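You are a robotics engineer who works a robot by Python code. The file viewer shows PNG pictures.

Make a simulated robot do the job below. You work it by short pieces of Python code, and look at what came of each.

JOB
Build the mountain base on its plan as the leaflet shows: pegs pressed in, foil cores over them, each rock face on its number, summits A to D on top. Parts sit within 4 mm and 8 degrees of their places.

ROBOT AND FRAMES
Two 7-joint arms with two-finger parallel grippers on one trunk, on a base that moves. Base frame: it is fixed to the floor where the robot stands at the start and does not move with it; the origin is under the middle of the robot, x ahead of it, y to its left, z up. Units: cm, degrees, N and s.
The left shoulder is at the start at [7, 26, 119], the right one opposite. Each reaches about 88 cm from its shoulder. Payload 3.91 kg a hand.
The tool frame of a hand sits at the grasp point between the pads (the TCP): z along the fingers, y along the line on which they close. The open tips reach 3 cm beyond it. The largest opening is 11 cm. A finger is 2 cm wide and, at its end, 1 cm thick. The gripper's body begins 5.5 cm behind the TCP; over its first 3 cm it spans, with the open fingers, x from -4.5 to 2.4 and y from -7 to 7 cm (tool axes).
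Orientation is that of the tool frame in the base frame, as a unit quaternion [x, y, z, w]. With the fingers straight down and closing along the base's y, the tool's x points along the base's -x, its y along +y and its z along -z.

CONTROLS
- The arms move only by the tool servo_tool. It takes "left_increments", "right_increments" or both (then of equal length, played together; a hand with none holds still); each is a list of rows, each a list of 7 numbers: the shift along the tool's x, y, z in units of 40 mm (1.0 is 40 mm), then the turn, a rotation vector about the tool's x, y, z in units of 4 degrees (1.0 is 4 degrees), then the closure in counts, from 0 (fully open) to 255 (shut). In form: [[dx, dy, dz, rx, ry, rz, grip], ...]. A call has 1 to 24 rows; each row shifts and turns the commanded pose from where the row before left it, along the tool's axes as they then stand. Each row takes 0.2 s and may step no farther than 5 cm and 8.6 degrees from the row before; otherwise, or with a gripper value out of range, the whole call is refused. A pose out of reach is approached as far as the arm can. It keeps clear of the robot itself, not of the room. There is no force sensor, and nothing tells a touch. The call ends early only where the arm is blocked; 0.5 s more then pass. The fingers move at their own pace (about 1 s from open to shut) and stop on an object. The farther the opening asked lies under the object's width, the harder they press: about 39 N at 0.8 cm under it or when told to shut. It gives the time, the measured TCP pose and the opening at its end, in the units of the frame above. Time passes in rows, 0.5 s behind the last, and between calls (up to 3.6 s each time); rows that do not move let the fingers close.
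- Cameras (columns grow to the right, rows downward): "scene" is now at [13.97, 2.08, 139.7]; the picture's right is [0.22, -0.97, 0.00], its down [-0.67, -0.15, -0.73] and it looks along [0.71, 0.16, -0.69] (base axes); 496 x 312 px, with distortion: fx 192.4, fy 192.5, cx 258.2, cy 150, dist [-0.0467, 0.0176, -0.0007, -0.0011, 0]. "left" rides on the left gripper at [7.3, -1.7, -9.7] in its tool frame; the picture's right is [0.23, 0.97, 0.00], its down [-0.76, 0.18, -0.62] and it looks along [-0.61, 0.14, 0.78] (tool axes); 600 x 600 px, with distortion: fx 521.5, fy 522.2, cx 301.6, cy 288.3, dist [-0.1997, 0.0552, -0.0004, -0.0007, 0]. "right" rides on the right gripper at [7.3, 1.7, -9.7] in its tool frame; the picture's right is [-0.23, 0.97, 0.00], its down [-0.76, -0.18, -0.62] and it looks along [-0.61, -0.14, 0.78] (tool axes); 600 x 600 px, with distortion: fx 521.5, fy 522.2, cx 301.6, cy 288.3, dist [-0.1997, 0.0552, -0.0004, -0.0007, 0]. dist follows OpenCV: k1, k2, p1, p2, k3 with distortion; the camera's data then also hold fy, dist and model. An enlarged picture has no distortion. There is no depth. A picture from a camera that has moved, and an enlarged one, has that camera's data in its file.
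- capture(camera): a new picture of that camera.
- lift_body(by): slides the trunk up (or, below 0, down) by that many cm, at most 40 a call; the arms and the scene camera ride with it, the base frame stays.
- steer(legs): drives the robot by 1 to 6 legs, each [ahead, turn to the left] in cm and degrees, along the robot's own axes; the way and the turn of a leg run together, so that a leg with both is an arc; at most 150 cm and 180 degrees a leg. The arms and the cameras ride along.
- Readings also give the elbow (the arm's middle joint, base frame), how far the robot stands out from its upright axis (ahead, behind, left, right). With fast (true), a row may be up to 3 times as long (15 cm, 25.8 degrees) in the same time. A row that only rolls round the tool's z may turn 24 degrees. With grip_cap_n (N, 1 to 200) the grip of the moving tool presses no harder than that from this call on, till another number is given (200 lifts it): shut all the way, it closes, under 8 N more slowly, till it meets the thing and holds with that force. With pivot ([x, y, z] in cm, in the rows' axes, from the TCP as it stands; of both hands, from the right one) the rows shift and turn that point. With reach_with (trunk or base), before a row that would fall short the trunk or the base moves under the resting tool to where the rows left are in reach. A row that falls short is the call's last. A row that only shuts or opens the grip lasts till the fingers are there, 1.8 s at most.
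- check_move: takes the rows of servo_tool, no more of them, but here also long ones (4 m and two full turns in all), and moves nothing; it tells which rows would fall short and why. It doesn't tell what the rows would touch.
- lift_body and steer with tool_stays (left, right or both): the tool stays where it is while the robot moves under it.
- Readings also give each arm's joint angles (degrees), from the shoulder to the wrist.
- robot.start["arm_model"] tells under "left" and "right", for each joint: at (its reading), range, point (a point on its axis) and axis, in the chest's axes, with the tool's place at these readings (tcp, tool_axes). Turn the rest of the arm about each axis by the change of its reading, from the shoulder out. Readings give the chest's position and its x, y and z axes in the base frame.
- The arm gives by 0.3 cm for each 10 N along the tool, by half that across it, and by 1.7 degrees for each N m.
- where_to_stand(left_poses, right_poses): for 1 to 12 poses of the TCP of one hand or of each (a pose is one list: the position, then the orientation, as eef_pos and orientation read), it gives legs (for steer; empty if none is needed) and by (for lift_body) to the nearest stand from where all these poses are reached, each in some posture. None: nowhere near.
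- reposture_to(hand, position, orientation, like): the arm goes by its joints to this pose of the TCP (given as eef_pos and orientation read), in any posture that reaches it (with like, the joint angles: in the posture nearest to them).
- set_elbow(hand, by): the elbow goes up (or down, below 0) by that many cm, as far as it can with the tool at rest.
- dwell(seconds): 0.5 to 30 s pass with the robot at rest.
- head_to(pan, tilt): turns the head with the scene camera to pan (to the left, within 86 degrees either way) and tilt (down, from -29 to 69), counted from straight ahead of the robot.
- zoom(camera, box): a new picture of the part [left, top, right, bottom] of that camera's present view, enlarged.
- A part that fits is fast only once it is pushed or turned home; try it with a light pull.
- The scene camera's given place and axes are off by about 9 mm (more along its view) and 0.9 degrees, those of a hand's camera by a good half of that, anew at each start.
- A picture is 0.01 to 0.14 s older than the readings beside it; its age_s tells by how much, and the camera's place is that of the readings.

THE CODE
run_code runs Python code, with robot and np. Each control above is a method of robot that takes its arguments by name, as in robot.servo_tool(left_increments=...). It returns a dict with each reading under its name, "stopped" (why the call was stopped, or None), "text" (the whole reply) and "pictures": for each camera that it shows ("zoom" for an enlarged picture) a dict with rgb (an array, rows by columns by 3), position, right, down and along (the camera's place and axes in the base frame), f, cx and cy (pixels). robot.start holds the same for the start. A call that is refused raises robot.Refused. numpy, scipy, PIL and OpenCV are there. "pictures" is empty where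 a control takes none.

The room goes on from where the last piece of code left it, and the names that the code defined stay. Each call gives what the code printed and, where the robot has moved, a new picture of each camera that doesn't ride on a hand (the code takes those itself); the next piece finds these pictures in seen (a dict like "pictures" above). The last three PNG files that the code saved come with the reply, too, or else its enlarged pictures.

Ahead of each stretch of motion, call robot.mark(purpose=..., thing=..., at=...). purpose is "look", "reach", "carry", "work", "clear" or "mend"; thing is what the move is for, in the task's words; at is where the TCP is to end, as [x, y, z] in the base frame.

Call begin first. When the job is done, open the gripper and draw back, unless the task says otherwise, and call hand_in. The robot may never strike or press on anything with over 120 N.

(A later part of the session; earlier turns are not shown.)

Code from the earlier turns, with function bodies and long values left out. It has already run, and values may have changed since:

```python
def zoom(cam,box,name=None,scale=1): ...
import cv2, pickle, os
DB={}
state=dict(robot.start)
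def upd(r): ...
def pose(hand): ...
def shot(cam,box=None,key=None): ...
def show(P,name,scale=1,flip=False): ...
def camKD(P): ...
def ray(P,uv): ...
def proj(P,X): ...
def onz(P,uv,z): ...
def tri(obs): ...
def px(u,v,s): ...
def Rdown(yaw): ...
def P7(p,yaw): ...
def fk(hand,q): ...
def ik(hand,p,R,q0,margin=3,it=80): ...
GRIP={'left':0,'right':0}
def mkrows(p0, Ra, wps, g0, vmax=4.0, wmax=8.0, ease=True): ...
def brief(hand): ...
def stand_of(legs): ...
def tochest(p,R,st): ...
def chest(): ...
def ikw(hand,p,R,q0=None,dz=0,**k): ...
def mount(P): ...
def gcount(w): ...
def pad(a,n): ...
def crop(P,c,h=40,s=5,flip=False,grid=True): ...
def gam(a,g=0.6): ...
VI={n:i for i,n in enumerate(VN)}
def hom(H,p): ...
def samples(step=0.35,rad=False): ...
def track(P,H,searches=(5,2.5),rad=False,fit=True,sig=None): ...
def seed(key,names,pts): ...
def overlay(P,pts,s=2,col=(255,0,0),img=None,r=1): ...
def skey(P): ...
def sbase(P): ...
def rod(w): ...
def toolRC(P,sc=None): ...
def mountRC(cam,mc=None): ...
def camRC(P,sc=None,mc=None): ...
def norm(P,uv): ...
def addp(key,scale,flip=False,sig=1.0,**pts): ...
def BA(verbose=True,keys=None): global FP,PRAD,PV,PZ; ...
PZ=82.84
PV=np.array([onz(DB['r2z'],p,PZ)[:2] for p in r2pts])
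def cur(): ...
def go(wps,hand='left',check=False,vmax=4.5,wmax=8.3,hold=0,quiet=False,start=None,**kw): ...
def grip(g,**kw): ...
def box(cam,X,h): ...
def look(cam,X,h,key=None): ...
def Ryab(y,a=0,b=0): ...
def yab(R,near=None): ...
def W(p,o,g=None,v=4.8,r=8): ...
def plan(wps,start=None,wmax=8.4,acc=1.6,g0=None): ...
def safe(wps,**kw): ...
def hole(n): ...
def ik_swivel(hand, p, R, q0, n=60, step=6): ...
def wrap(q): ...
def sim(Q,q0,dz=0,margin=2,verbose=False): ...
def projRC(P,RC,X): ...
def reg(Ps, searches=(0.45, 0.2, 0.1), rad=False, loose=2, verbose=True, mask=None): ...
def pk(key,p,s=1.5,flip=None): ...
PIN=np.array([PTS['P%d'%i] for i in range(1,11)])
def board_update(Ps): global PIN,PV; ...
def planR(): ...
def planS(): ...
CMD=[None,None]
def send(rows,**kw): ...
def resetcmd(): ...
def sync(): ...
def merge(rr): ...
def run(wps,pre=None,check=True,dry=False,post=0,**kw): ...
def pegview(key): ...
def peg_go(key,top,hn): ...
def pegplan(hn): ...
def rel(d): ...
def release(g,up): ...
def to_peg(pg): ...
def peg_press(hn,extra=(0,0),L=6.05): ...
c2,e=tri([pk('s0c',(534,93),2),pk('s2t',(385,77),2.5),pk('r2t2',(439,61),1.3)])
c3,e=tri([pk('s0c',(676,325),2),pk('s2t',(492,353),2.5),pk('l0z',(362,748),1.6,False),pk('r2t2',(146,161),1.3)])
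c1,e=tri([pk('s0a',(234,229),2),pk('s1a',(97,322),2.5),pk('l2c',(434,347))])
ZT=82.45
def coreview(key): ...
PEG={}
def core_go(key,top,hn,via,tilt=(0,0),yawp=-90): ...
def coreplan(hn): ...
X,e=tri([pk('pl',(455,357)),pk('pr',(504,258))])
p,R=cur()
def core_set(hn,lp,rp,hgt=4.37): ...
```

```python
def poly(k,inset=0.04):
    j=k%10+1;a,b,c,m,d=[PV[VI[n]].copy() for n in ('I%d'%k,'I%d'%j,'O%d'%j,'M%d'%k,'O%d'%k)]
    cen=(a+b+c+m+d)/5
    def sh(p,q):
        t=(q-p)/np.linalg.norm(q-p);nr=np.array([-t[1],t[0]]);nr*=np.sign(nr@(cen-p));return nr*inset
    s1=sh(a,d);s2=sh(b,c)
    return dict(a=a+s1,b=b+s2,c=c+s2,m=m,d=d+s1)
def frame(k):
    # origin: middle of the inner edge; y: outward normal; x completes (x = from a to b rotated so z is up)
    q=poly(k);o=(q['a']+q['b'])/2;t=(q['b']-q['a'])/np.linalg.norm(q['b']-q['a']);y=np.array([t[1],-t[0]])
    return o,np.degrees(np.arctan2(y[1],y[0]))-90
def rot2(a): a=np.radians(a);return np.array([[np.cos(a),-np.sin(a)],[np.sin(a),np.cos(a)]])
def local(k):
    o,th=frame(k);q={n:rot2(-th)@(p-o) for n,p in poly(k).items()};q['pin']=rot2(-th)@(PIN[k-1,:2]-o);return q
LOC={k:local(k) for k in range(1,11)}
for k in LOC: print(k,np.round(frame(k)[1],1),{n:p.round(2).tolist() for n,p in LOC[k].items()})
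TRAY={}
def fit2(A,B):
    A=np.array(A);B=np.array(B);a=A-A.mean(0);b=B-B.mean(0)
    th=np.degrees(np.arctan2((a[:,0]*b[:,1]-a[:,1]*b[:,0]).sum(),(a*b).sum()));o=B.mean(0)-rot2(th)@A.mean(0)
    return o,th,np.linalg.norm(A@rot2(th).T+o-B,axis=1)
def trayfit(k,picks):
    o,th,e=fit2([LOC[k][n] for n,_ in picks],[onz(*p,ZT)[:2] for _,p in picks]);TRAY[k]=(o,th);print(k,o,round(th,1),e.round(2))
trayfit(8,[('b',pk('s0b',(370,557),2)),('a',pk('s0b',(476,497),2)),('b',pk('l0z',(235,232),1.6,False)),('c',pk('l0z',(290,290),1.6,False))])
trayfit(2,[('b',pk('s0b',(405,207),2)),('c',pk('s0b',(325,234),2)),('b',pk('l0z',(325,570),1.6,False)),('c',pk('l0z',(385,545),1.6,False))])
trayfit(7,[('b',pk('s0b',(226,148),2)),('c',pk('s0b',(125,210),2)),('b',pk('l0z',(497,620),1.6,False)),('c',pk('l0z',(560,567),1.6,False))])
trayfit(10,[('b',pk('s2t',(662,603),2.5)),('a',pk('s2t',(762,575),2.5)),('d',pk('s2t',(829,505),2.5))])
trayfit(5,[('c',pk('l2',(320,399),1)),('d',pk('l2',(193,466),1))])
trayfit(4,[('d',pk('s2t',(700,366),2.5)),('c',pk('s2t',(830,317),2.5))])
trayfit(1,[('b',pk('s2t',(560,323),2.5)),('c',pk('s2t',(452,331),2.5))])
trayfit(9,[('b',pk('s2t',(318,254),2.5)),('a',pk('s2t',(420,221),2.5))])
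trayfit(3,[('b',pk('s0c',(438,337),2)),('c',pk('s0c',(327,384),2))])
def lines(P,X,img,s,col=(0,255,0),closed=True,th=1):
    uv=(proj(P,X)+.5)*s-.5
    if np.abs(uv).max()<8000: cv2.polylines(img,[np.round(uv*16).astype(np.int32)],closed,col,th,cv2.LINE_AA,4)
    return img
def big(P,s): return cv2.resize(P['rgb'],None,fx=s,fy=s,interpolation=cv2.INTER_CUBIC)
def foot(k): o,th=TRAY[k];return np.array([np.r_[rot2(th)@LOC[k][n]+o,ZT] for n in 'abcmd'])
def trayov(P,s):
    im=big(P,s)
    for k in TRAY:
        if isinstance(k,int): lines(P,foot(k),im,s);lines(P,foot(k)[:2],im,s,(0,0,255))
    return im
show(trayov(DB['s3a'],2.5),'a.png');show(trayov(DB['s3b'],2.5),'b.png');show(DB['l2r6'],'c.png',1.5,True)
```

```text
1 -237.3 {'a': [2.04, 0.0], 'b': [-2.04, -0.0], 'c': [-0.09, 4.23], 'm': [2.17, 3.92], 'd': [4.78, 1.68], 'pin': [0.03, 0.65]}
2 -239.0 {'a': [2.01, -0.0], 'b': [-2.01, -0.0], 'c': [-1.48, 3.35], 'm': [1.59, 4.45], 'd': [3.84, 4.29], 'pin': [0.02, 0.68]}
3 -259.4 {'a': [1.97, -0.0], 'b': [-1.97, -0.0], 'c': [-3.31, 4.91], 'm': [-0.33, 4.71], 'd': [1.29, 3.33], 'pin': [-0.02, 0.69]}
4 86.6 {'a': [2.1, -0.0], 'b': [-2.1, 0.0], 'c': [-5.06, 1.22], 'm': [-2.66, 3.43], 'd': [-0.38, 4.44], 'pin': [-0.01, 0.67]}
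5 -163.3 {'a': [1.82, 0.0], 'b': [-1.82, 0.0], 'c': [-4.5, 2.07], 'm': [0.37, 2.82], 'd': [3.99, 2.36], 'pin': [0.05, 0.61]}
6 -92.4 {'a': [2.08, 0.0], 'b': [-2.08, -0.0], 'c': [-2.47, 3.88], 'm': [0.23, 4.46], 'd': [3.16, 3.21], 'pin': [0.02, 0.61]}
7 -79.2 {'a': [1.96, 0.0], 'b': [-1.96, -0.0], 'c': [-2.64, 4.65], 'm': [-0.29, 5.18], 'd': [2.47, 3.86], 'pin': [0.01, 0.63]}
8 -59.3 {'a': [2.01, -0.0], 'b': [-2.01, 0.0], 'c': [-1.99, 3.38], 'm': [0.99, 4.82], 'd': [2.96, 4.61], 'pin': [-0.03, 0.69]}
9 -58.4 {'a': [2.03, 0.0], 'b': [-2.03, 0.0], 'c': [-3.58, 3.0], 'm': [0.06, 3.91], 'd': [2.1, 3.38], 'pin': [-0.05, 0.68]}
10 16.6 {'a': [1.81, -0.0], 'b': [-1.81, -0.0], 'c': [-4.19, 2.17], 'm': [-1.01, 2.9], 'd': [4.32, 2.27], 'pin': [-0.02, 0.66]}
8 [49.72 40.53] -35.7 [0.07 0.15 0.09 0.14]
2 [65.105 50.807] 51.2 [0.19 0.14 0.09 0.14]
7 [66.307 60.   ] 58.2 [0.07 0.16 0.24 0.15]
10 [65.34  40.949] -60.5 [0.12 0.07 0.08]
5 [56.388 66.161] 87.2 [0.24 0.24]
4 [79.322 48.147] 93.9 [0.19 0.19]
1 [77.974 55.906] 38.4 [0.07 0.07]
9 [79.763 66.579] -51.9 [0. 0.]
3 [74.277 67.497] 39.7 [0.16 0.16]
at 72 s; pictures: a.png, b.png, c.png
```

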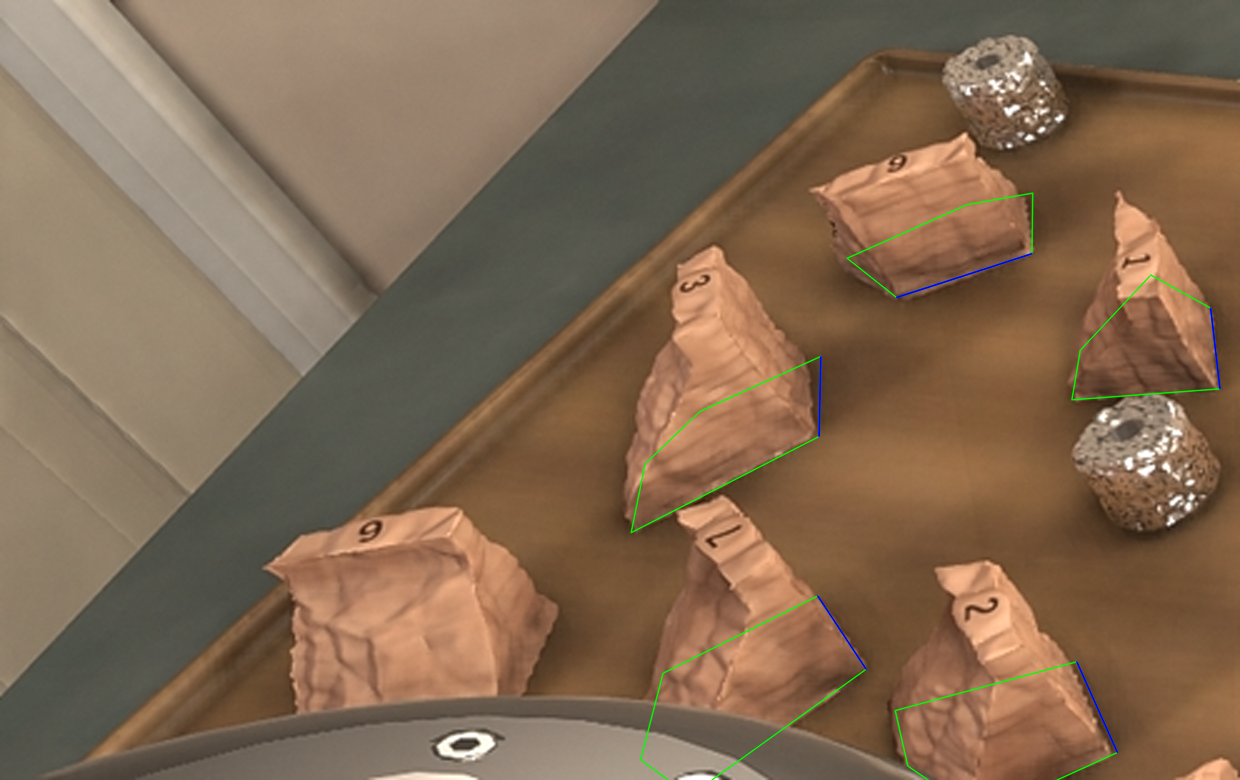

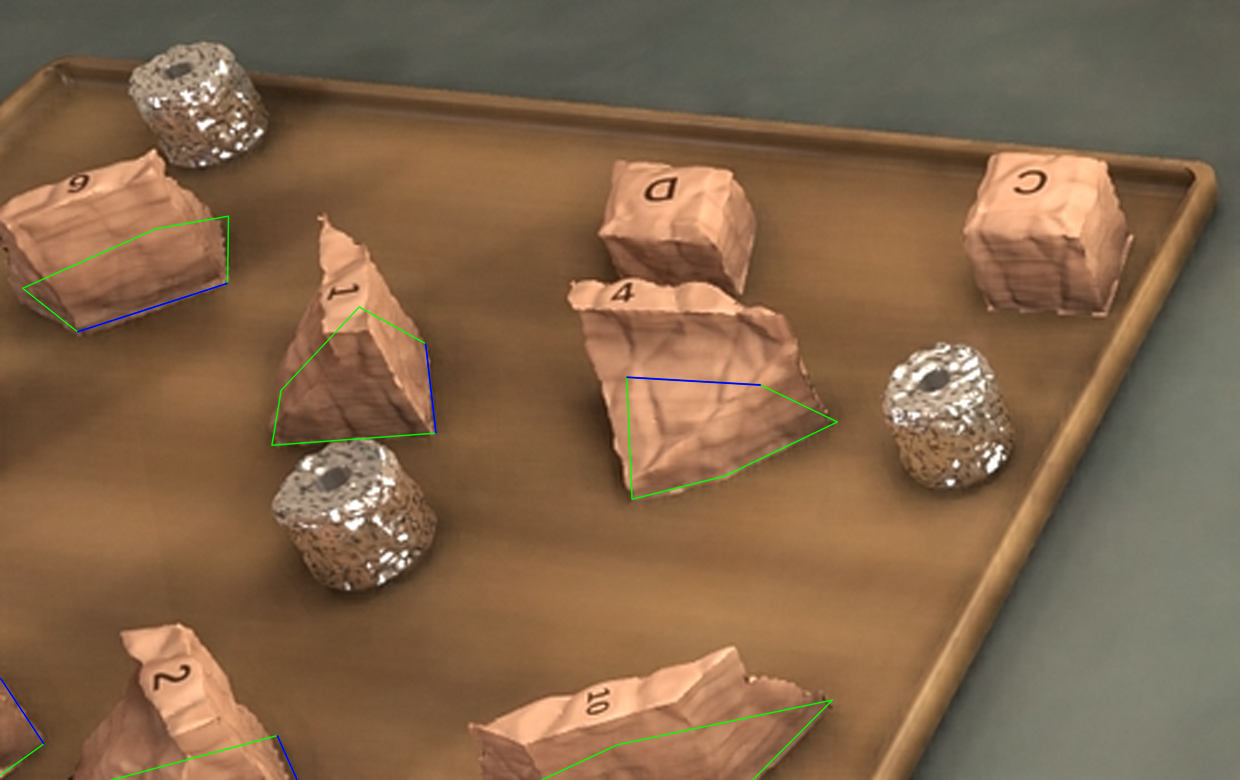

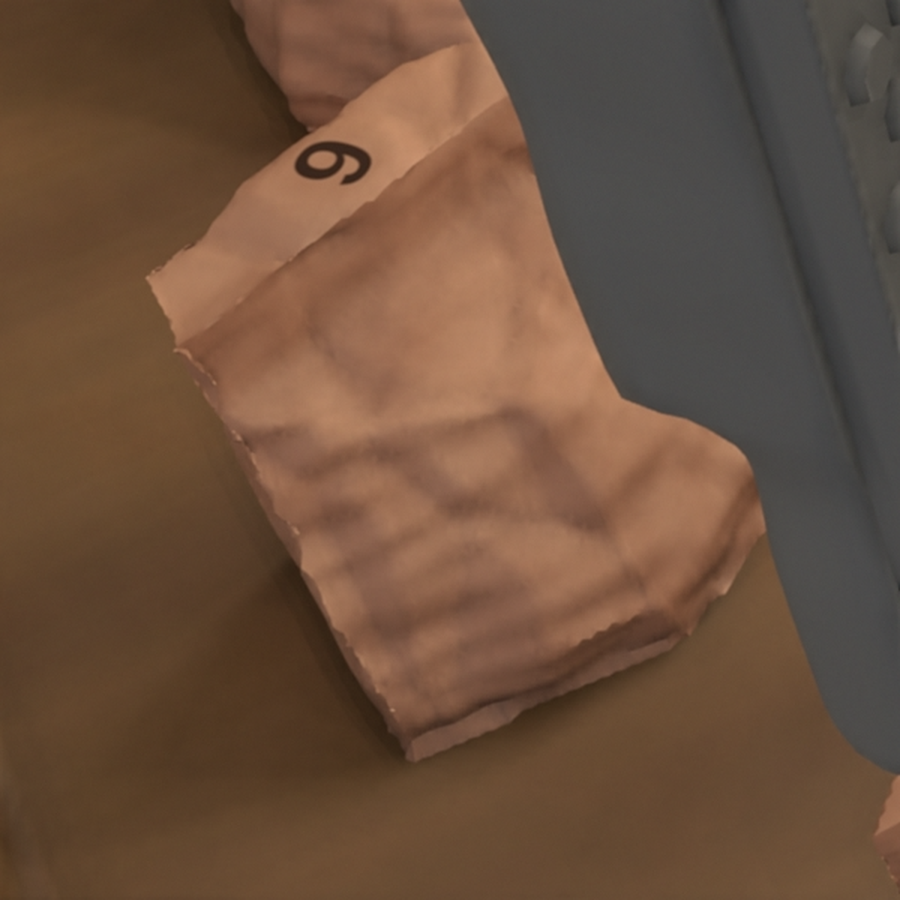

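```python
trayfit(6,[('d',pk('l2r6',(410,760))),('m',pk('l2r6',(688,635))),('b',pk('s3a',(558,605),2.5))])
SQ=dict(A=('I1','I2','I9','I10'),B=('I2','I3','I8','I9'),C=('I3','I4','I7','I8'),D=('I4','I5','I6','I7'))
for k,v in SQ.items():
    q=np.array([PV[VI[n]]-PV[VI['H'+k]] for n in v]);e=np.roll(q,-1,0)-q
    print(k,q.round(2).tolist(),'sides',np.linalg.norm(e,axis=1).round(2),'dirs',np.degrees(np.arctan2(e[:,1],e[:,0])).round(1))
SUM={}
for k,obs in dict(A=[pk('s0a',(779,287),2),pk('l0z',(462,485),1.6,False)],B=[pk('s0b',(446,224),2),pk('l0z',(227,542),1.6,False),pk('r2t1',(456,251),1.3)],C=[pk('s3b',(1029,182),2.5),pk('r2t2',(628,306),1.3)],D=[pk('s3b',(661,189),2.5),pk('r2t2',(502,222),1.3)]).items():
    SUM[k],e=tri(obs);print(k,SUM[k],e)
HT={}
for k,obs in {8:[pk('s0b',(362,403),2),pk('l0z',(200,352),1.6,False)],2:[pk('s0b',(329,81),2),pk('l0z',(365,673),1.6,False)],7:[pk('s0c',(418,361),2),pk('l0z',(543,719),1.6,False)],10:[pk('s0b',(595,116),2),pk('l0z',(137,641),1.6,False)],5:[pk('s0a',(449,195),2),pk('l2',(233,370),1)],6:[pk('s3a',(371,531),2.5),pk('l2r6',(332,162))],9:[pk('s3a',(897,163),2.5),pk('r2t2',(293,19),1.3)],1:[pk('s3a',(1136,261),2.5),pk('r2t2',(279,104),1.3)],4:[pk('s3b',(623,293),2.5),pk('r2t2',(362,177),1.3)],3:[pk('s3a',(694,284),2.5),pk('s0c',(365,208),2)]}.items():
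    X,e=tri(obs);o,th=TRAY[k];HT[k]=X[2]-ZT;print(k,'label local',(rot2(-th)@(X[:2]-o)).round(2),'h',round(X[2]-ZT,2),e.round(2))
CORES=dict(c1=c1,c2=c2,c3=c3)
def traymap(grips=(),name='a.png'):
    s=22;im=np.full((47*s,47*s,3),255,np.uint8)
    def m(p): p=np.atleast_2d(p);return np.round(np.c_[(80-p[:,1])*s,(91-p[:,0])*s]).astype(np.int32)
    for k in TRAY:
        if not isinstance(k,int): continue
        f=foot(k);cv2.fillPoly(im,[m(f)],(230,180,150));cv2.polylines(im,[m(f[:2])],False,(0,0,255),2);cv2.putText(im,str(k),tuple(m(f.mean(0))[0]),0,.7,(0,0,0),2)
    for k,X in SUM.items(): cv2.circle(im,tuple(m(X)[0]),int(2.5*s),(200,120,90),2);cv2.putText(im,k,tuple(m(X)[0]),0,.7,(0,0,0),2)
    for k,X in CORES.items(): cv2.circle(im,tuple(m(X)[0]),int(1.55*s),(150,150,150),-1)
    for p,yaw,w in grips:
        for sg in (1,-1):
            q=np.array([[-1,sg*w/2],[1,sg*w/2],[1,sg*(w/2+1.6)],[-1,sg*(w/2+1.6)]])@rot2(yaw).T+p[:2];cv2.polylines(im,[m(q)],True,(0,160,0),2)
        cv2.line(im,tuple(m(p[:2])[0]),tuple(m(rot2(yaw)@[-3,0]+p[:2])[0]),(255,0,0),1)
    show(im,name)
traymap([(c3,-140,4.4),(c2,-130,4.4),(c1,-80,4.4)])
```

```text
6 [65.3   70.991] 112.4 [0.14 0.04 0.16]
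A [[-2.85, 1.23], [-0.66, -2.28], [2.86, -1.23], [0.67, 2.28]] sides [4.13 3.68 4.14 3.68] dirs [ -58.    16.5  121.9 -163.4]
B [[-2.81, 1.24], [-0.71, -2.28], [2.81, -1.25], [0.72, 2.29]] sides [4.1  3.67 4.11 3.68] dirs [ -59.3   16.4  120.6 -163.5]
C [[-2.14, 1.45], [-1.38, -2.48], [2.13, -1.45], [1.38, 2.49]] sides [4.01 3.67 4.   3.67] dirs [ -79.2   16.4  100.8 -163.6]
D [[-1.66, 1.59], [-1.86, -2.66], [1.67, -1.59], [1.86, 2.63]] sides [4.26 3.69 4.23 3.67] dirs [ -92.7   16.8   87.5 -163.6]
A [55.525 52.89  85.421] [0.006 0.006]
B [59.443 43.836 86.913] [0.024 0.032 0.025]
C [85.089 39.027 86.515] [0.009 0.009]
D [84.342 51.211 85.248] [0.001 0.001]
8 label local [-0.03  0.67] h 6.01 [0. 0.]
2 label local [-0.24  0.74] h 5.76 [0.01 0.01]
7 label local [-0.62  0.69] h 5.78 [0.05 0.05]
10 label local [0.15 0.52] h 4.61 [0.01 0.01]
5 label local [0.06 0.69] h 4.61 [0.05 0.05]
6 label local [-0.06  0.69] h 5.04 [0. 0.]
9 label local [0.06 0.47] h 5.06 [0.04 0.04]
1 label local [-0.26  0.61] h 4.79 [0.01 0.01]
4 label local [0.01 0.88] h 4.85 [0.02 0.02]
3 label local [-0.18  0.78] h 6.0 [0.02 0.02]
at 72 s; pictures: a.png
```

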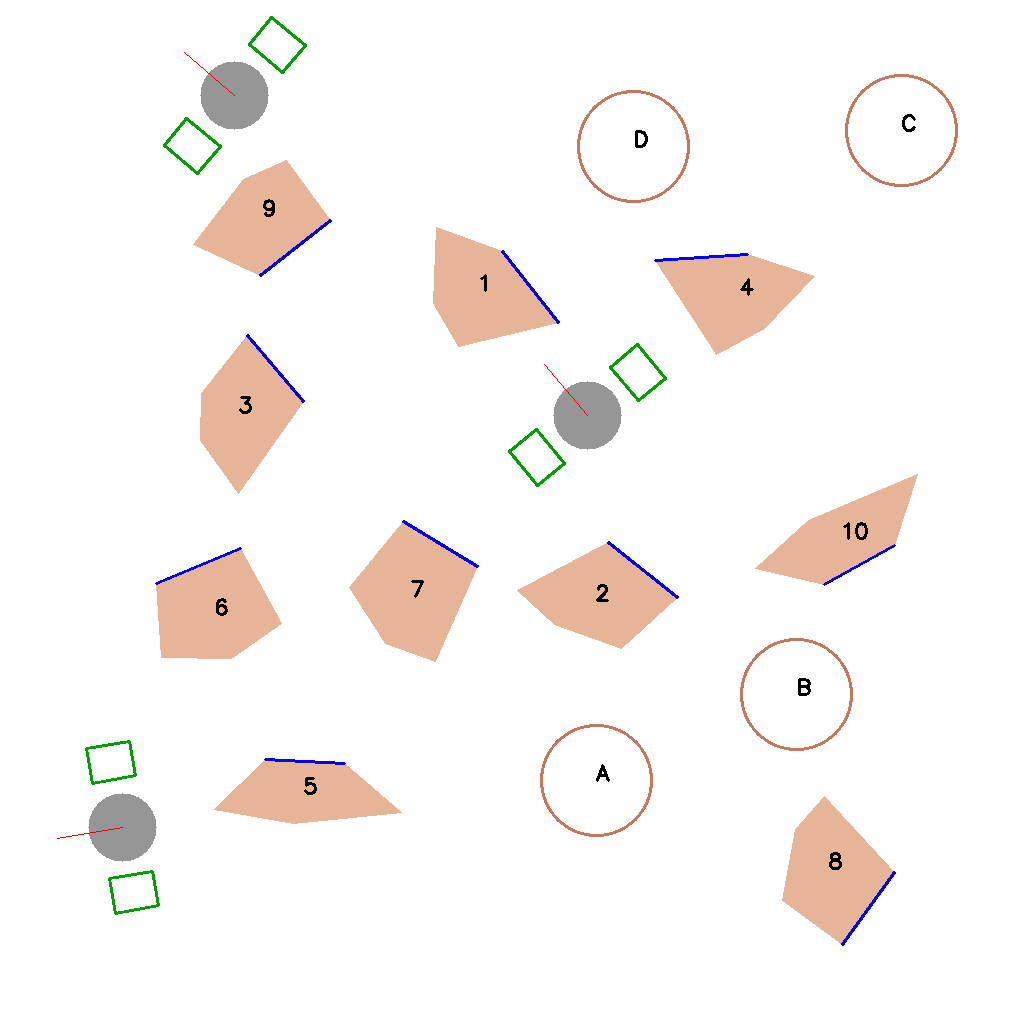

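```python
def leave(g,up=.1,thing='part'):
    robot.mark(purpose='clear',thing=thing,at=(CMD[0]+[0,0,6]).tolist());release(g,up)
leave(gcount(4.4),.1,'foil core');p=CMD[0]
g=np.r_[c3[:2],86.8]
robot.mark(purpose='reach',thing='foil core',at=g.tolist())
run([W([p[0],p[1],95],-90,r=3),W([74,20,95.5],-105,r=20),W(g+[0,0,8],-130,r=4),W(g,-130,v=2.5)]);sync()
def coreview(key):
    p,R=cur();P=look('left',p-[0,0,1.6],130,key);shot('left',None,key+'f')
    c=p+R.apply([0,0,1.15]);ring=np.array([c+r*np.array([np.cos(t),np.sin(t),0]) for t in np.arange(0,6.28,.3) for r in (.46,1.45)]+[c])
    show(overlay(P,proj(P,ring),1.5,(0,255,0),r=1.5),'a.png',1,True)
coreview('l15z');show(trayov(DB['l15zf'],1.5),'c.png',1,True)
b=look('right',hole('C')+[0,0,2],80,'r15z');reg(b);show(b,'b.png',1.5)
for tau in (0,10,15,20,25):
    for dz in (0,-8,-14,-20):
        R=Ryab(-135.5,0,tau);pt=np.r_[c2[:2],85.65]-R.apply([0,0,1.15])
        q,e=ikw('left',pt,R,[75,80,-120,60,-45,20,0],dz=dz);print(tau,dz,R.apply([0,0,1]).round(2),q.round(0),round(e,2))
```

```text
19 rows left p [72.25 53.42 86.74] yaw,pitch,roll [-129.69     0.201   -0.159] w 4.42 q [88.3, 95.6, -130.4, 88.5, -48.0, 0.9, -18.6] stopped None
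meas-cmd [ 0.06  0.08 -0.05] [0.21 0.03 0.31]
reg right n 286 / 289 rms 0.29 [-0.    0.11  0.02] [-0.03  0.03  0.06]
0 0 [ 0.  0. -1.] [  39.   65. -134.    5.    2.   64.    2.] 3.33
0 -8 [ 0.  0. -1.] [  56.   68. -144.    5.  -10.   71.   -9.] 0.73
0 -14 [ 0.  0. -1.] [  73.   68. -144.    5.  -50.   66.  -48.] 1.83
0 -20 [ 0.  0. -1.] [  89.   67. -144.    5.  -72.   54.  -70.] 3.89
10 0 [ 0.12  0.12 -0.98] [  46.   65. -133.   11.   -8.   52.   -8.] 0.02
10 -8 [ 0.12  0.12 -0.98] [  78.   75. -133.   26.  -45.   38.  -43.] 0.01
10 -14 [ 0.12  0.12 -0.98] [  91.   75. -133.   21.  -61.   34.  -59.] 0.01
10 -20 [ 0.12  0.12 -0.98] [ 103.   72. -144.   15.  -70.   37.  -66.] 0.01
15 0 [ 0.18  0.18 -0.97] [  58.   72. -128.   30.  -23.   32.  -24.] 0.0
15 -8 [ 0.18  0.18 -0.97] [  84.   81. -127.   39.  -46.   21.  -45.] 0.0
15 -14 [ 0.18  0.18 -0.97] [  99.   84. -121.   38.  -63.   11.  -59.] 0.0
15 -20 [ 0.18  0.18 -0.97] [ 110.   84. -111.   31.  -77.   -3.  -71.] 0.01
20 0 [ 0.24  0.24 -0.94] [  63.   77. -128.   41.  -22.   20.  -25.] 0.01
20 -8 [ 0.24  0.24 -0.94] [  87.   86. -124.   49.  -45.    9.  -44.] 0.02
20 -14 [ 0.24  0.24 -0.94] [ 100.   90. -115.   49.  -61.   -1.  -56.] 0.01
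20 -20 [ 0.24  0.24 -0.94] [ 108.   91. -104.   46.  -75.  -12.  -65.] 0.0
25 0 [ 0.3   0.3  -0.91] [  65.   79. -128.   48.  -20.   10.  -25.] 0.0
25 -8 [ 0.3   0.3  -0.91] [  87.   90. -123.   57.  -42.    0.  -43.] 0.02
25 -14 [ 0.3   0.3  -0.91] [  98.   94. -113.   58.  -58.   -8.  -53.] 0.0
25 -20 [ 0.3   0.3  -0.91] [ 106.   96. -102.   57.  -71.  -17.  -60.] 0.02
at 78 s; pictures: scene, a.png, c.png, b.png
```

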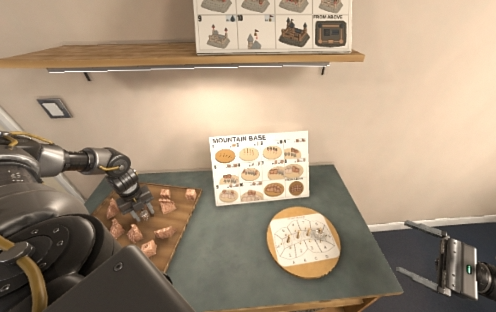

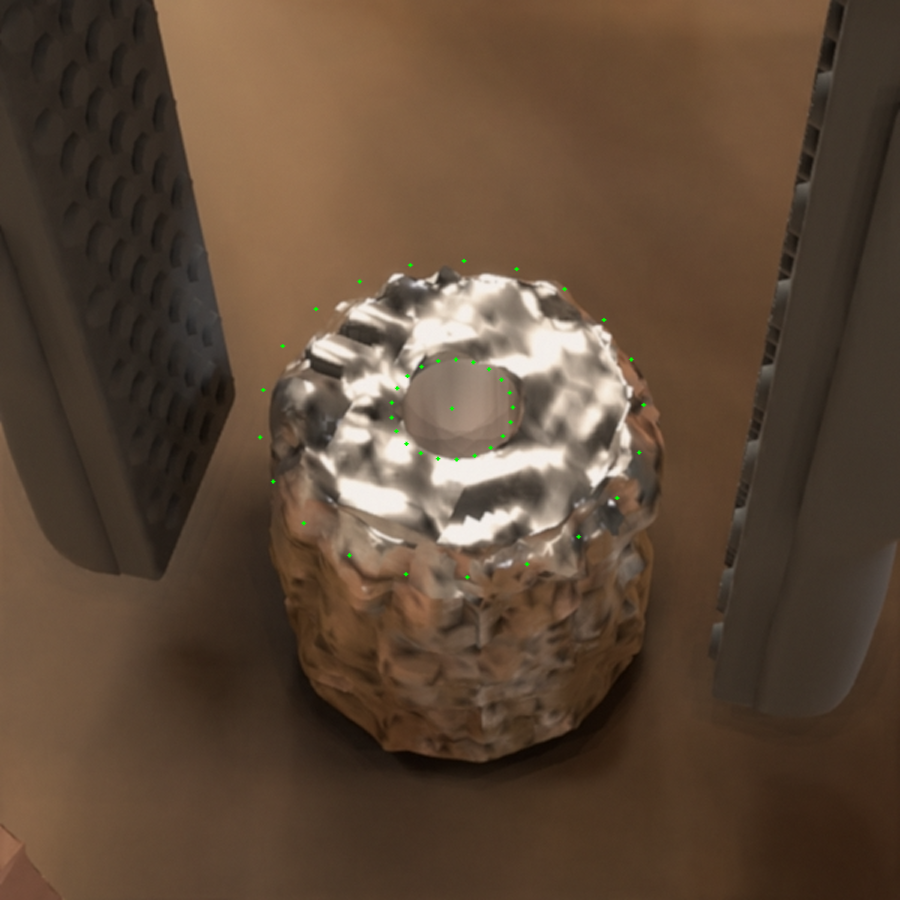

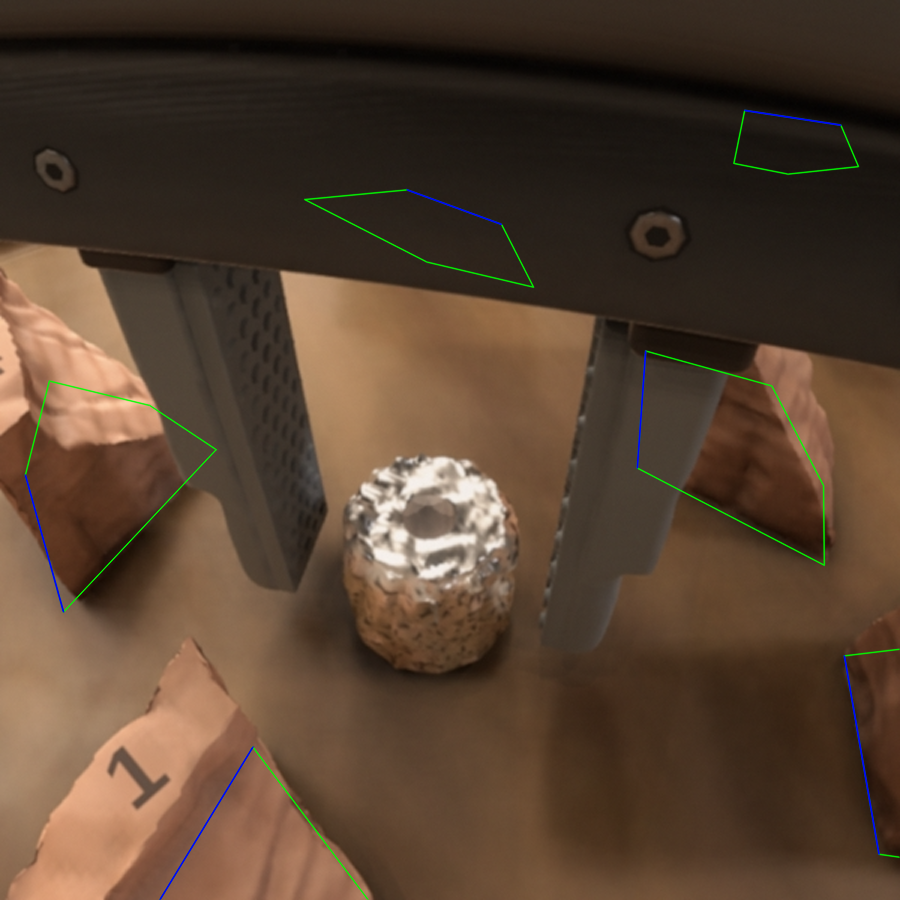

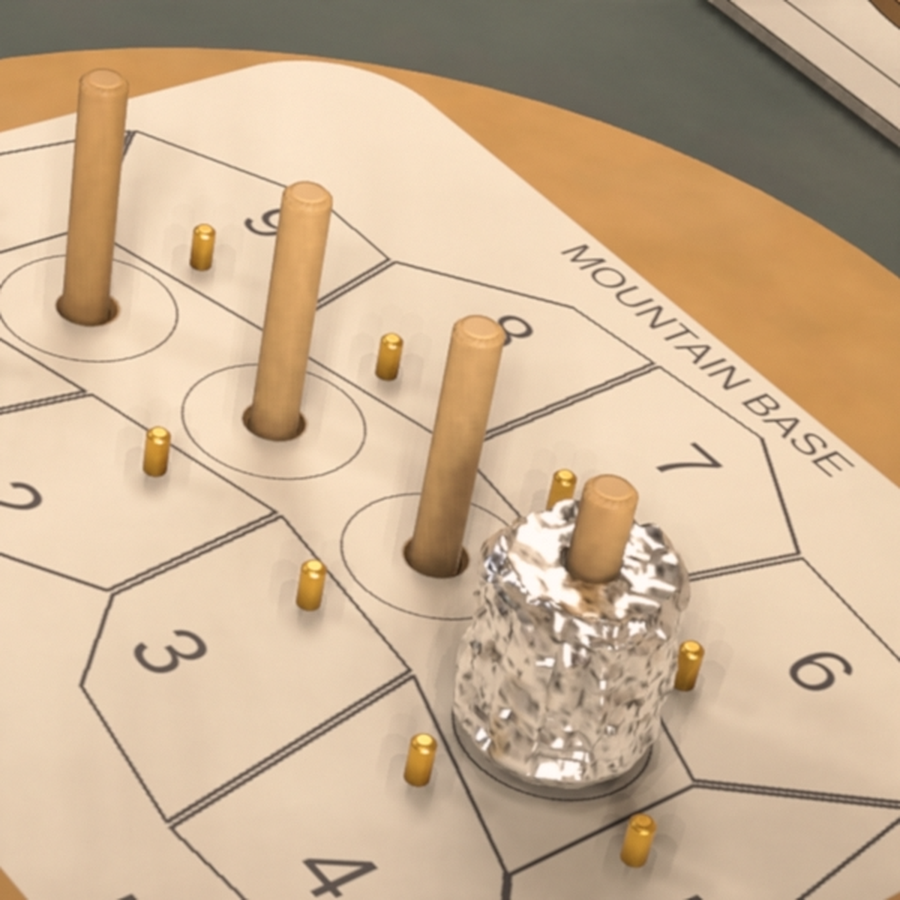

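```python
shot('left',[350,0,600,250],'l15a');shot('left',[400,150,600,420],'l15b');shot('left',[0,150,230,380],'l15c')
def core_go(key,top,hn,via,tilt=0,yawp=-90,lift=None):
    p,R=cur();X=onz(*pk(key,top),85.65);d=X-R.apply([0,0,1.15])-p;print('core at',X,'offset',d)
    robot.mark(purpose='reach',thing='foil core',at=(p+d).tolist())
    pre=[[float(x) for x in CMD[1].inv().apply(d)/4]+[0,0,0,GRIP['left']]] if np.linalg.norm(d[:2])>.15 else []
    send(pre+[[0,0,0,0,0,0,255]],grip_cap_n=12);brief('left')
    p=CMD[0];h=hole(hn);o=yab(CMD[1]);oe=[yawp,0,tilt]
    off=-Ryab(*oe).apply([0,0,1.15])
    robot.mark(purpose='carry',thing='foil core',at=(h+off+[0,0,8.5]).tolist())
    run([W([p[0],p[1],96],o,r=3)]+via+[W(h+off+[0,0,11.5],oe,r=2),W(h+off+[0,0,8.5],oe,v=3)])
    sync();coreplan(hn)
def coreplan(hn):
    h=hole(hn);reg([shot('left',[120,0,450,330]),shot('left')]);p,R=cur();c=p+R.apply([0,0,1.15]);a=look('left',c-[0,0,1],110,'pl')
    reg(planR());b=look('right',c-[0,0,2.3],55,'pr')
    print('tool',p,'nominal core top - peg top',c-h-PEG[hn])
    ring=np.array([c+r*np.array([np.cos(t),np.sin(t),0])-[0,0,z] for t in np.arange(0,6.28,.3) for r,z in ((.46,0),(1.45,0),(1.35,3.2))]+[c])
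    show(overlay(a,proj(a,ring),1.5,(0,255,0),r=1.5),'a.png',1,True);show(overlay(b,proj(b,ring),1.5,(0,255,0),r=1.5),'b.png')
core_go('l15z',(463,409),'C',[W([74,20,96],-105,r=20)])
```

```text
core at [72.153 53.488 85.65 ] offset [-0.059  0.079  0.051]
left p [72.24 53.38 86.72] yaw,pitch,roll [-130.098    0.097   -0.208] w 3.11 q [88.0, 95.5, -130.2, 88.5, -48.0, 1.0, -18.9] stopped None
17 rows left p [ 73.49 -12.2   93.41] yaw,pitch,roll [-89.757  -0.001   0.324] w 3.1 q [88.1, 13.1, -111.0, 85.4, -68.5, -0.5, 100.5] stopped None
meas-cmd [ 0.14 -0.08 -0.07] [-0.01 -0.24  0.25]
reg left n 366 / 377 rms 0.41 [-0.05 -0.11 -0.09] [-0.07  0.05  0.07]
reg right n 382 / 387 rms 0.23 [-0.02  0.07 -0.02] [-0.02  0.04  0.05]
tool [ 73.447 -12.219  93.455] nominal core top - peg top [ 0.11  -0.089  4.039]
at 84 s; pictures: scene, a.png, b.png
```

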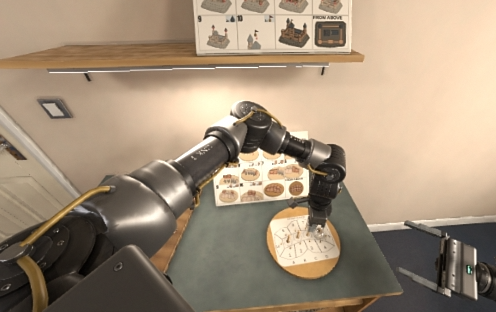

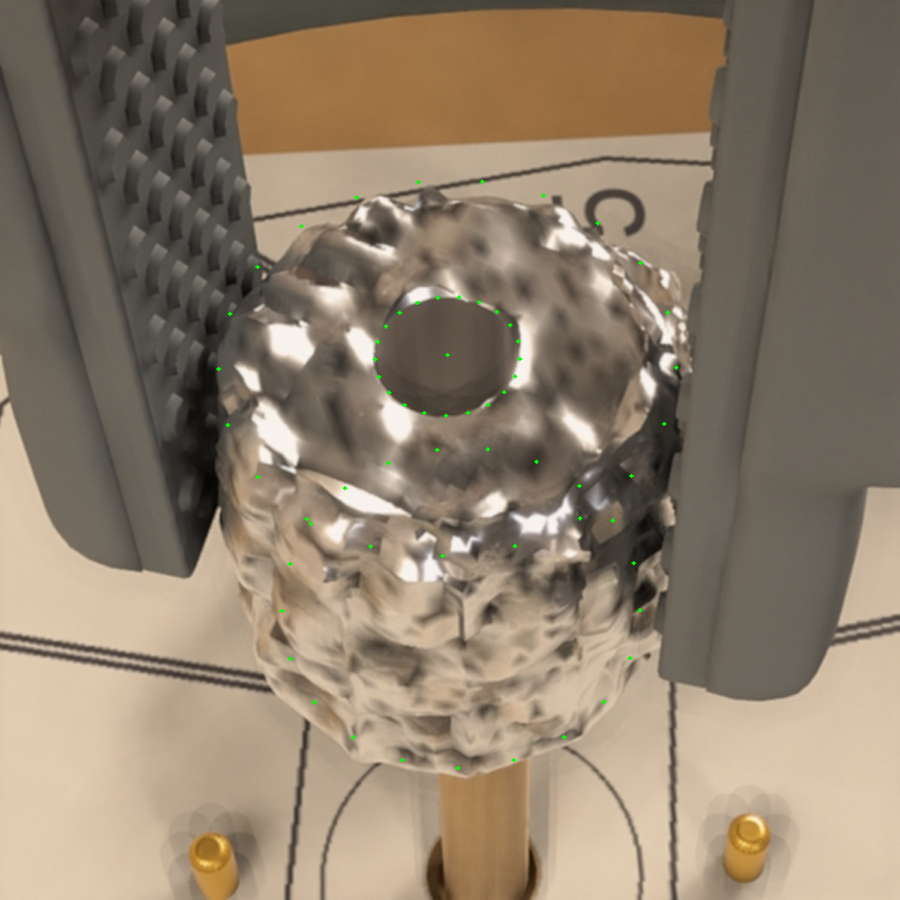

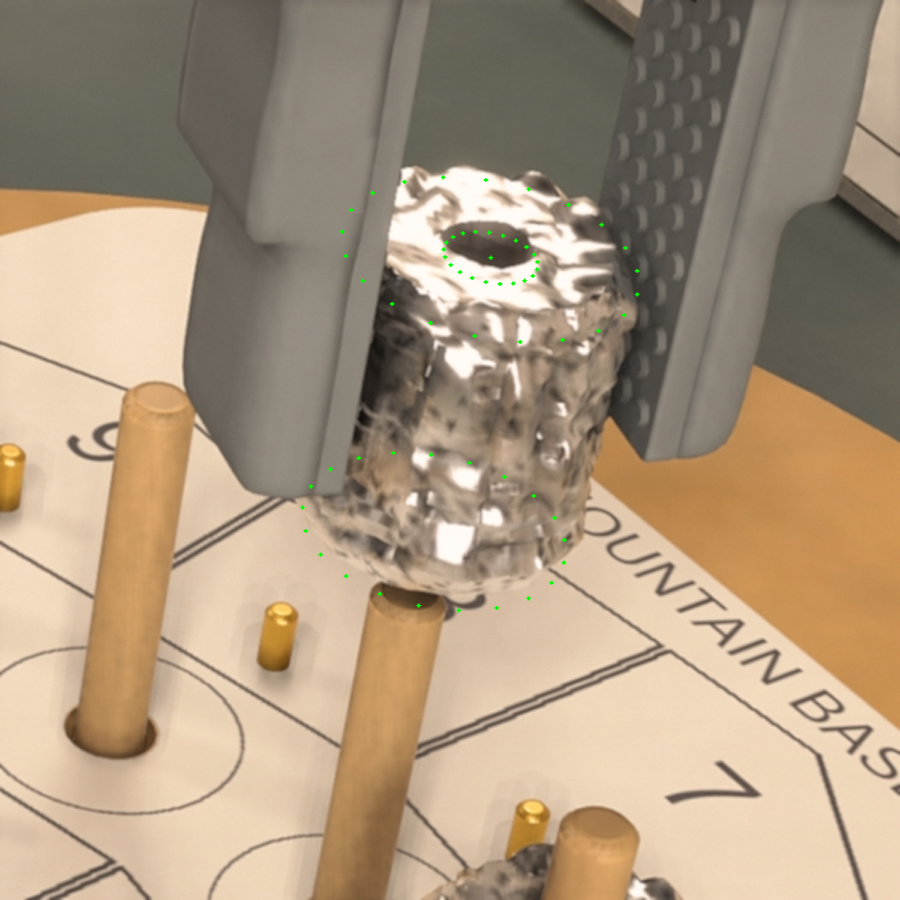

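```python
core_set('C',(448,356),(489,245))
oc=[-135.5,0,18];Rg=Ryab(*oc);g=np.r_[c2[:2],85.65]-Rg.apply([0,0,1.15]);p=CMD[0];print(g)
wp=[W([p[0],p[1],95],-90,r=3),W([74,20,95.5],-105,r=20),W([76,50,96],[-125,0,10],r=15),W(g+[-1.2,-1.2,8],oc,r=4),W(g,oc,v=2.5)]
run(wp,dry=True)
_,Q=plan(wp,tuple(CMD));qs,e=sim(Q,state['left_joint angles']);print(qs[-6:].round(0),e)
```

```text
corr [-0.093  0.022 -4.131] [0.011 0.011] in tool [ 0.066 -0.015  1.057]
6 rows left p [ 73.29 -12.15  88.03] yaw,pitch,roll [-89.757  -0.001   0.324] w 3.11 q [83.3, 11.4, -114.3, 80.2, -63.7, -2.5, 97.6] stopped None
reg left n 254 / 265 rms 0.48 [-0.09 -0.09 -0.01] [ 0.04  0.02 -0.  ]
went down -5.406893883071447 of -5.385624333991416
reg right n 331 / 339 rms 0.31 [-0.01  0.03 -0.1 ] [-0.04 -0.07  0.02]
[86.434 69.102 86.744]
22 rows: every row is in reach
[[ 104.   97. -122.   78.  -64.  -10.  -32.]
 [ 102.   94. -126.   66.  -57.   -4.  -40.]
 [  97.   88. -133.   55.  -47.    7.  -42.]
 [  87.   83. -139.   49.  -34.   16.  -34.]
 [  77.   79. -140.   44.  -25.   21.  -26.]
 [  67.   75. -139.   39.  -17.   26.  -19.]] 0.0185445783963775
at 86 s; pictures: scene, a.png, b.png
```

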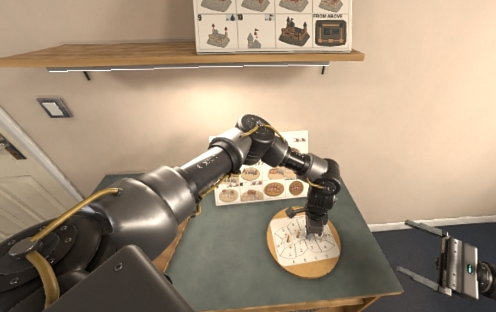

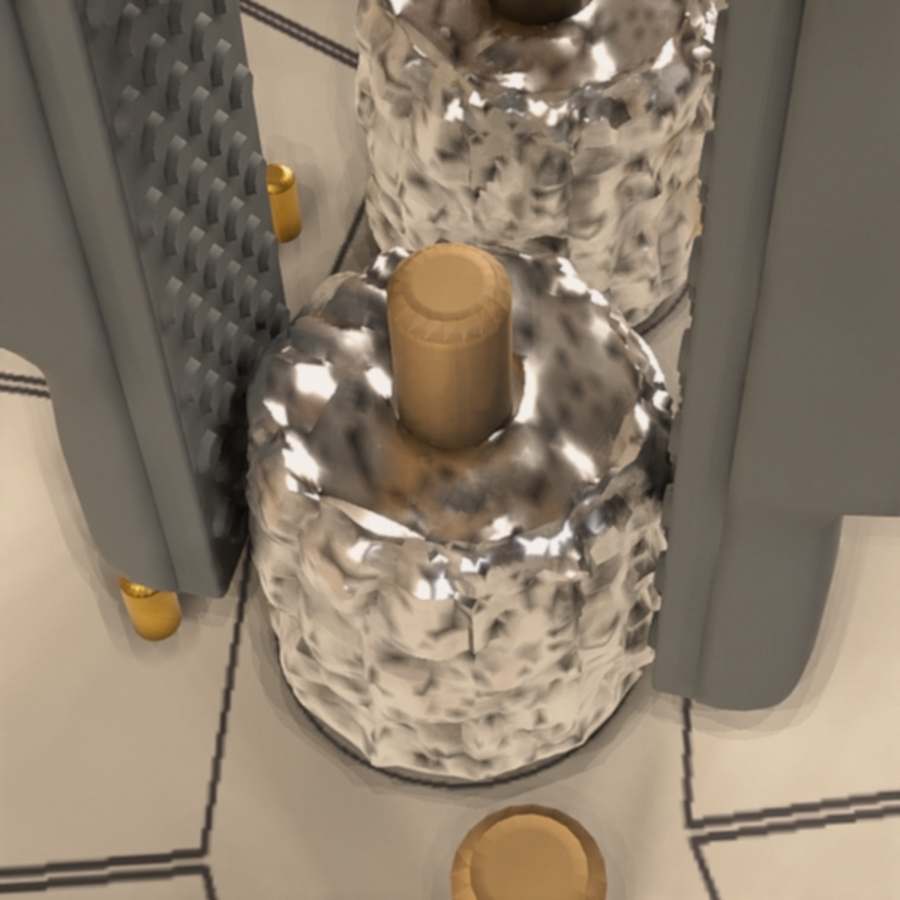

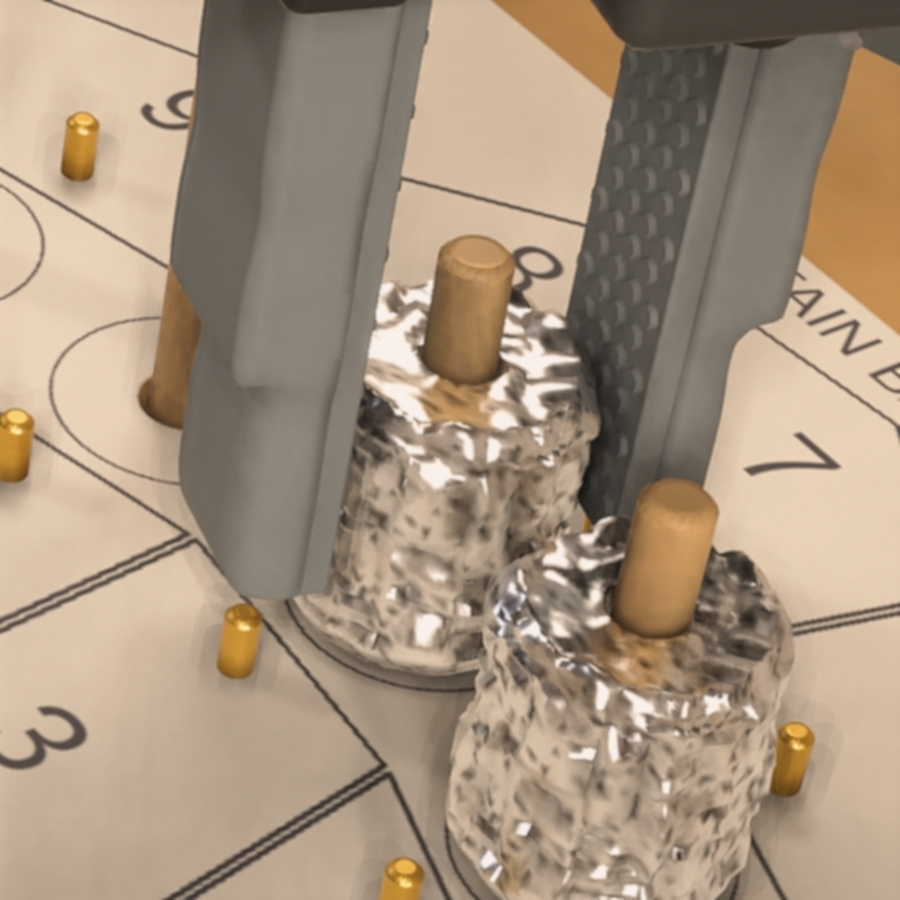

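```python
print(tri([pk('s3b',(1206,165),2.5),pk('l1',(74,418),1)]))
print(tri([pk('s0b',(520,615),2),pk('l0z',(72,146),1.6,False)]))
for z in (83.4,83.8):
    print(z,[onz(*pk('s3b',p,2.5),z).round(1) for p in [(62,62),(400,90),(1206,165)]])
print([onz(*pk('s3b',p,2.5),ZT).round(1) for p in [(400,108),(800,141)]])
Rg=Ryab(-135.5,0,18)
for sy in (1,-1):
    print([(g+Rg.apply([sx*.97,sy*y,3.03])).round(1) for sx in (1,-1) for y in (2.1,3.1)])
```

```text
(array([88.586, 35.206, 84.367]), array([0.006, 0.006]))
(array([46.498, 35.355, 82.922]), array([0.351, 0.351]))
83.4 [array([88.8, 76.7, 83.4]), array([89.2, 64.3, 83.4]), array([89.5, 35.8, 83.4])]
83.8 [array([88.5, 76.2, 83.8]), array([88.8, 63.8, 83.8]), array([89.1, 35.5, 83.8])]
[array([89.2, 64.7, 82.4]), array([89.6, 50.4, 82.4])]
[array([89.2, 68.9, 84.2]), array([89.9, 68.2, 84.2]), array([87.9, 67.6, 83.6]), array([88.6, 66.9, 83.6])]
[array([86.3, 71.9, 84.2]), array([85.6, 72.6, 84.2]), array([85. , 70.6, 83.6]), array([84.3, 71.3, 83.6])]
at 86 s; pictures: none, as the robot has not moved
```

```python
HZ=1.4
def core_go(key,top,hn,via,tilt=0,yawp=-90,back=(0,0)):
    p,R=cur();X=onz(*pk(key,top),85.65);d=X-R.apply([0,0,HZ])-p;print('core at',X,'offset',d)
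    robot.mark(purpose='reach',thing='foil core',at=(p+d).tolist())
    pre=[[float(x) for x in CMD[1].inv().apply(d)/4]+[0,0,0,GRIP['left']]] if np.linalg.norm(d[:2])>.15 else []
    send(pre+[[0,0,0,0,0,0,255]],grip_cap_n=12);brief('left')
    p=CMD[0];h=hole(hn);o=yab(CMD[1]);oe=[yawp,0,tilt]
    off=-Ryab(*oe).apply([0,0,HZ])
    robot.mark(purpose='carry',thing='foil core',at=(h+off+[0,0,8.5]).tolist())
    run([W([p[0]+back[0],p[1]+back[1],96],o,r=3)]+via+[W(h+off+[0,0,11.5],oe,r=2),W(h+off+[0,0,8.5],oe,v=3)])
    sync();coreplan(hn)
def coreplan(hn):
    h=hole(hn);reg([shot('left',[120,0,450,330]),shot('left')]);p,R=cur();c=p+R.apply([0,0,HZ]);a=look('left',c-[0,0,1],110,'pl')
    reg(planR());b=look('right',c-[0,0,2.3],55,'pr')
    print('tool',p,'nominal core top - peg top',c-h-PEG[hn])
    ring=np.array([c+r*np.array([np.cos(t),np.sin(t),0])-[0,0,z] for t in np.arange(0,6.28,.3) for r,z in ((.46,0),(1.45,0),(1.35,3.2))]+[c])
    show(overlay(a,proj(a,ring),1.5,(0,255,0),r=1.5),'a.png',1,True);show(overlay(b,proj(b,ring),1.5,(0,255,0),r=1.5),'b.png')
def coreview(key):
    p,R=cur();P=look('left',p-[0,0,1.8],130,key);shot('left',None,key+'f')
    c=p+R.apply([0,0,HZ]);ring=np.array([c+r*np.array([np.cos(t),np.sin(t),0]) for t in np.arange(0,6.28,.3) for r in (.46,1.45)]+[c])
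    show(overlay(P,proj(P,ring),1.5,(0,255,0),r=1.5),'a.png',1,True)
oc=[-160,0,20];Rg=Ryab(*oc);g=np.r_[c2[:2]+[.15,.15],85.65]-Rg.apply([0,0,HZ]);p=CMD[0];print(g)
wp=[W([p[0],p[1],95],-90,r=3),W([74,20,95.5],-115,r=20),W([76,50,96],[-145,0,12],r=15),W(g+[-1.2,-.5,8],oc,r=4),W(g,oc,v=2.5)]
if run(wp,dry=True):
    leave(gcount(4.4),.1,'foil core')
    robot.mark(purpose='reach',thing='foil core',at=g.tolist())
    run(wp);sync();coreview('l16z');show(trayov(DB['l16zf'],1.5),'c.png',1,True)
```

```text
[86.388 69.337 86.966]
22 rows: every row is in reach
22 rows left p [86.35 69.45 87.02] yaw,pitch,roll [-159.778   20.267   -0.132] w 4.4 q [53.6, 78.5, -122.1, 38.4, -10.6, 27.4, -45.0] stopped None
meas-cmd [-0.15  0.16  0.11] [ 0.2  -0.08  0.26]
at 91 s; pictures: scene, a.png, c.png
```

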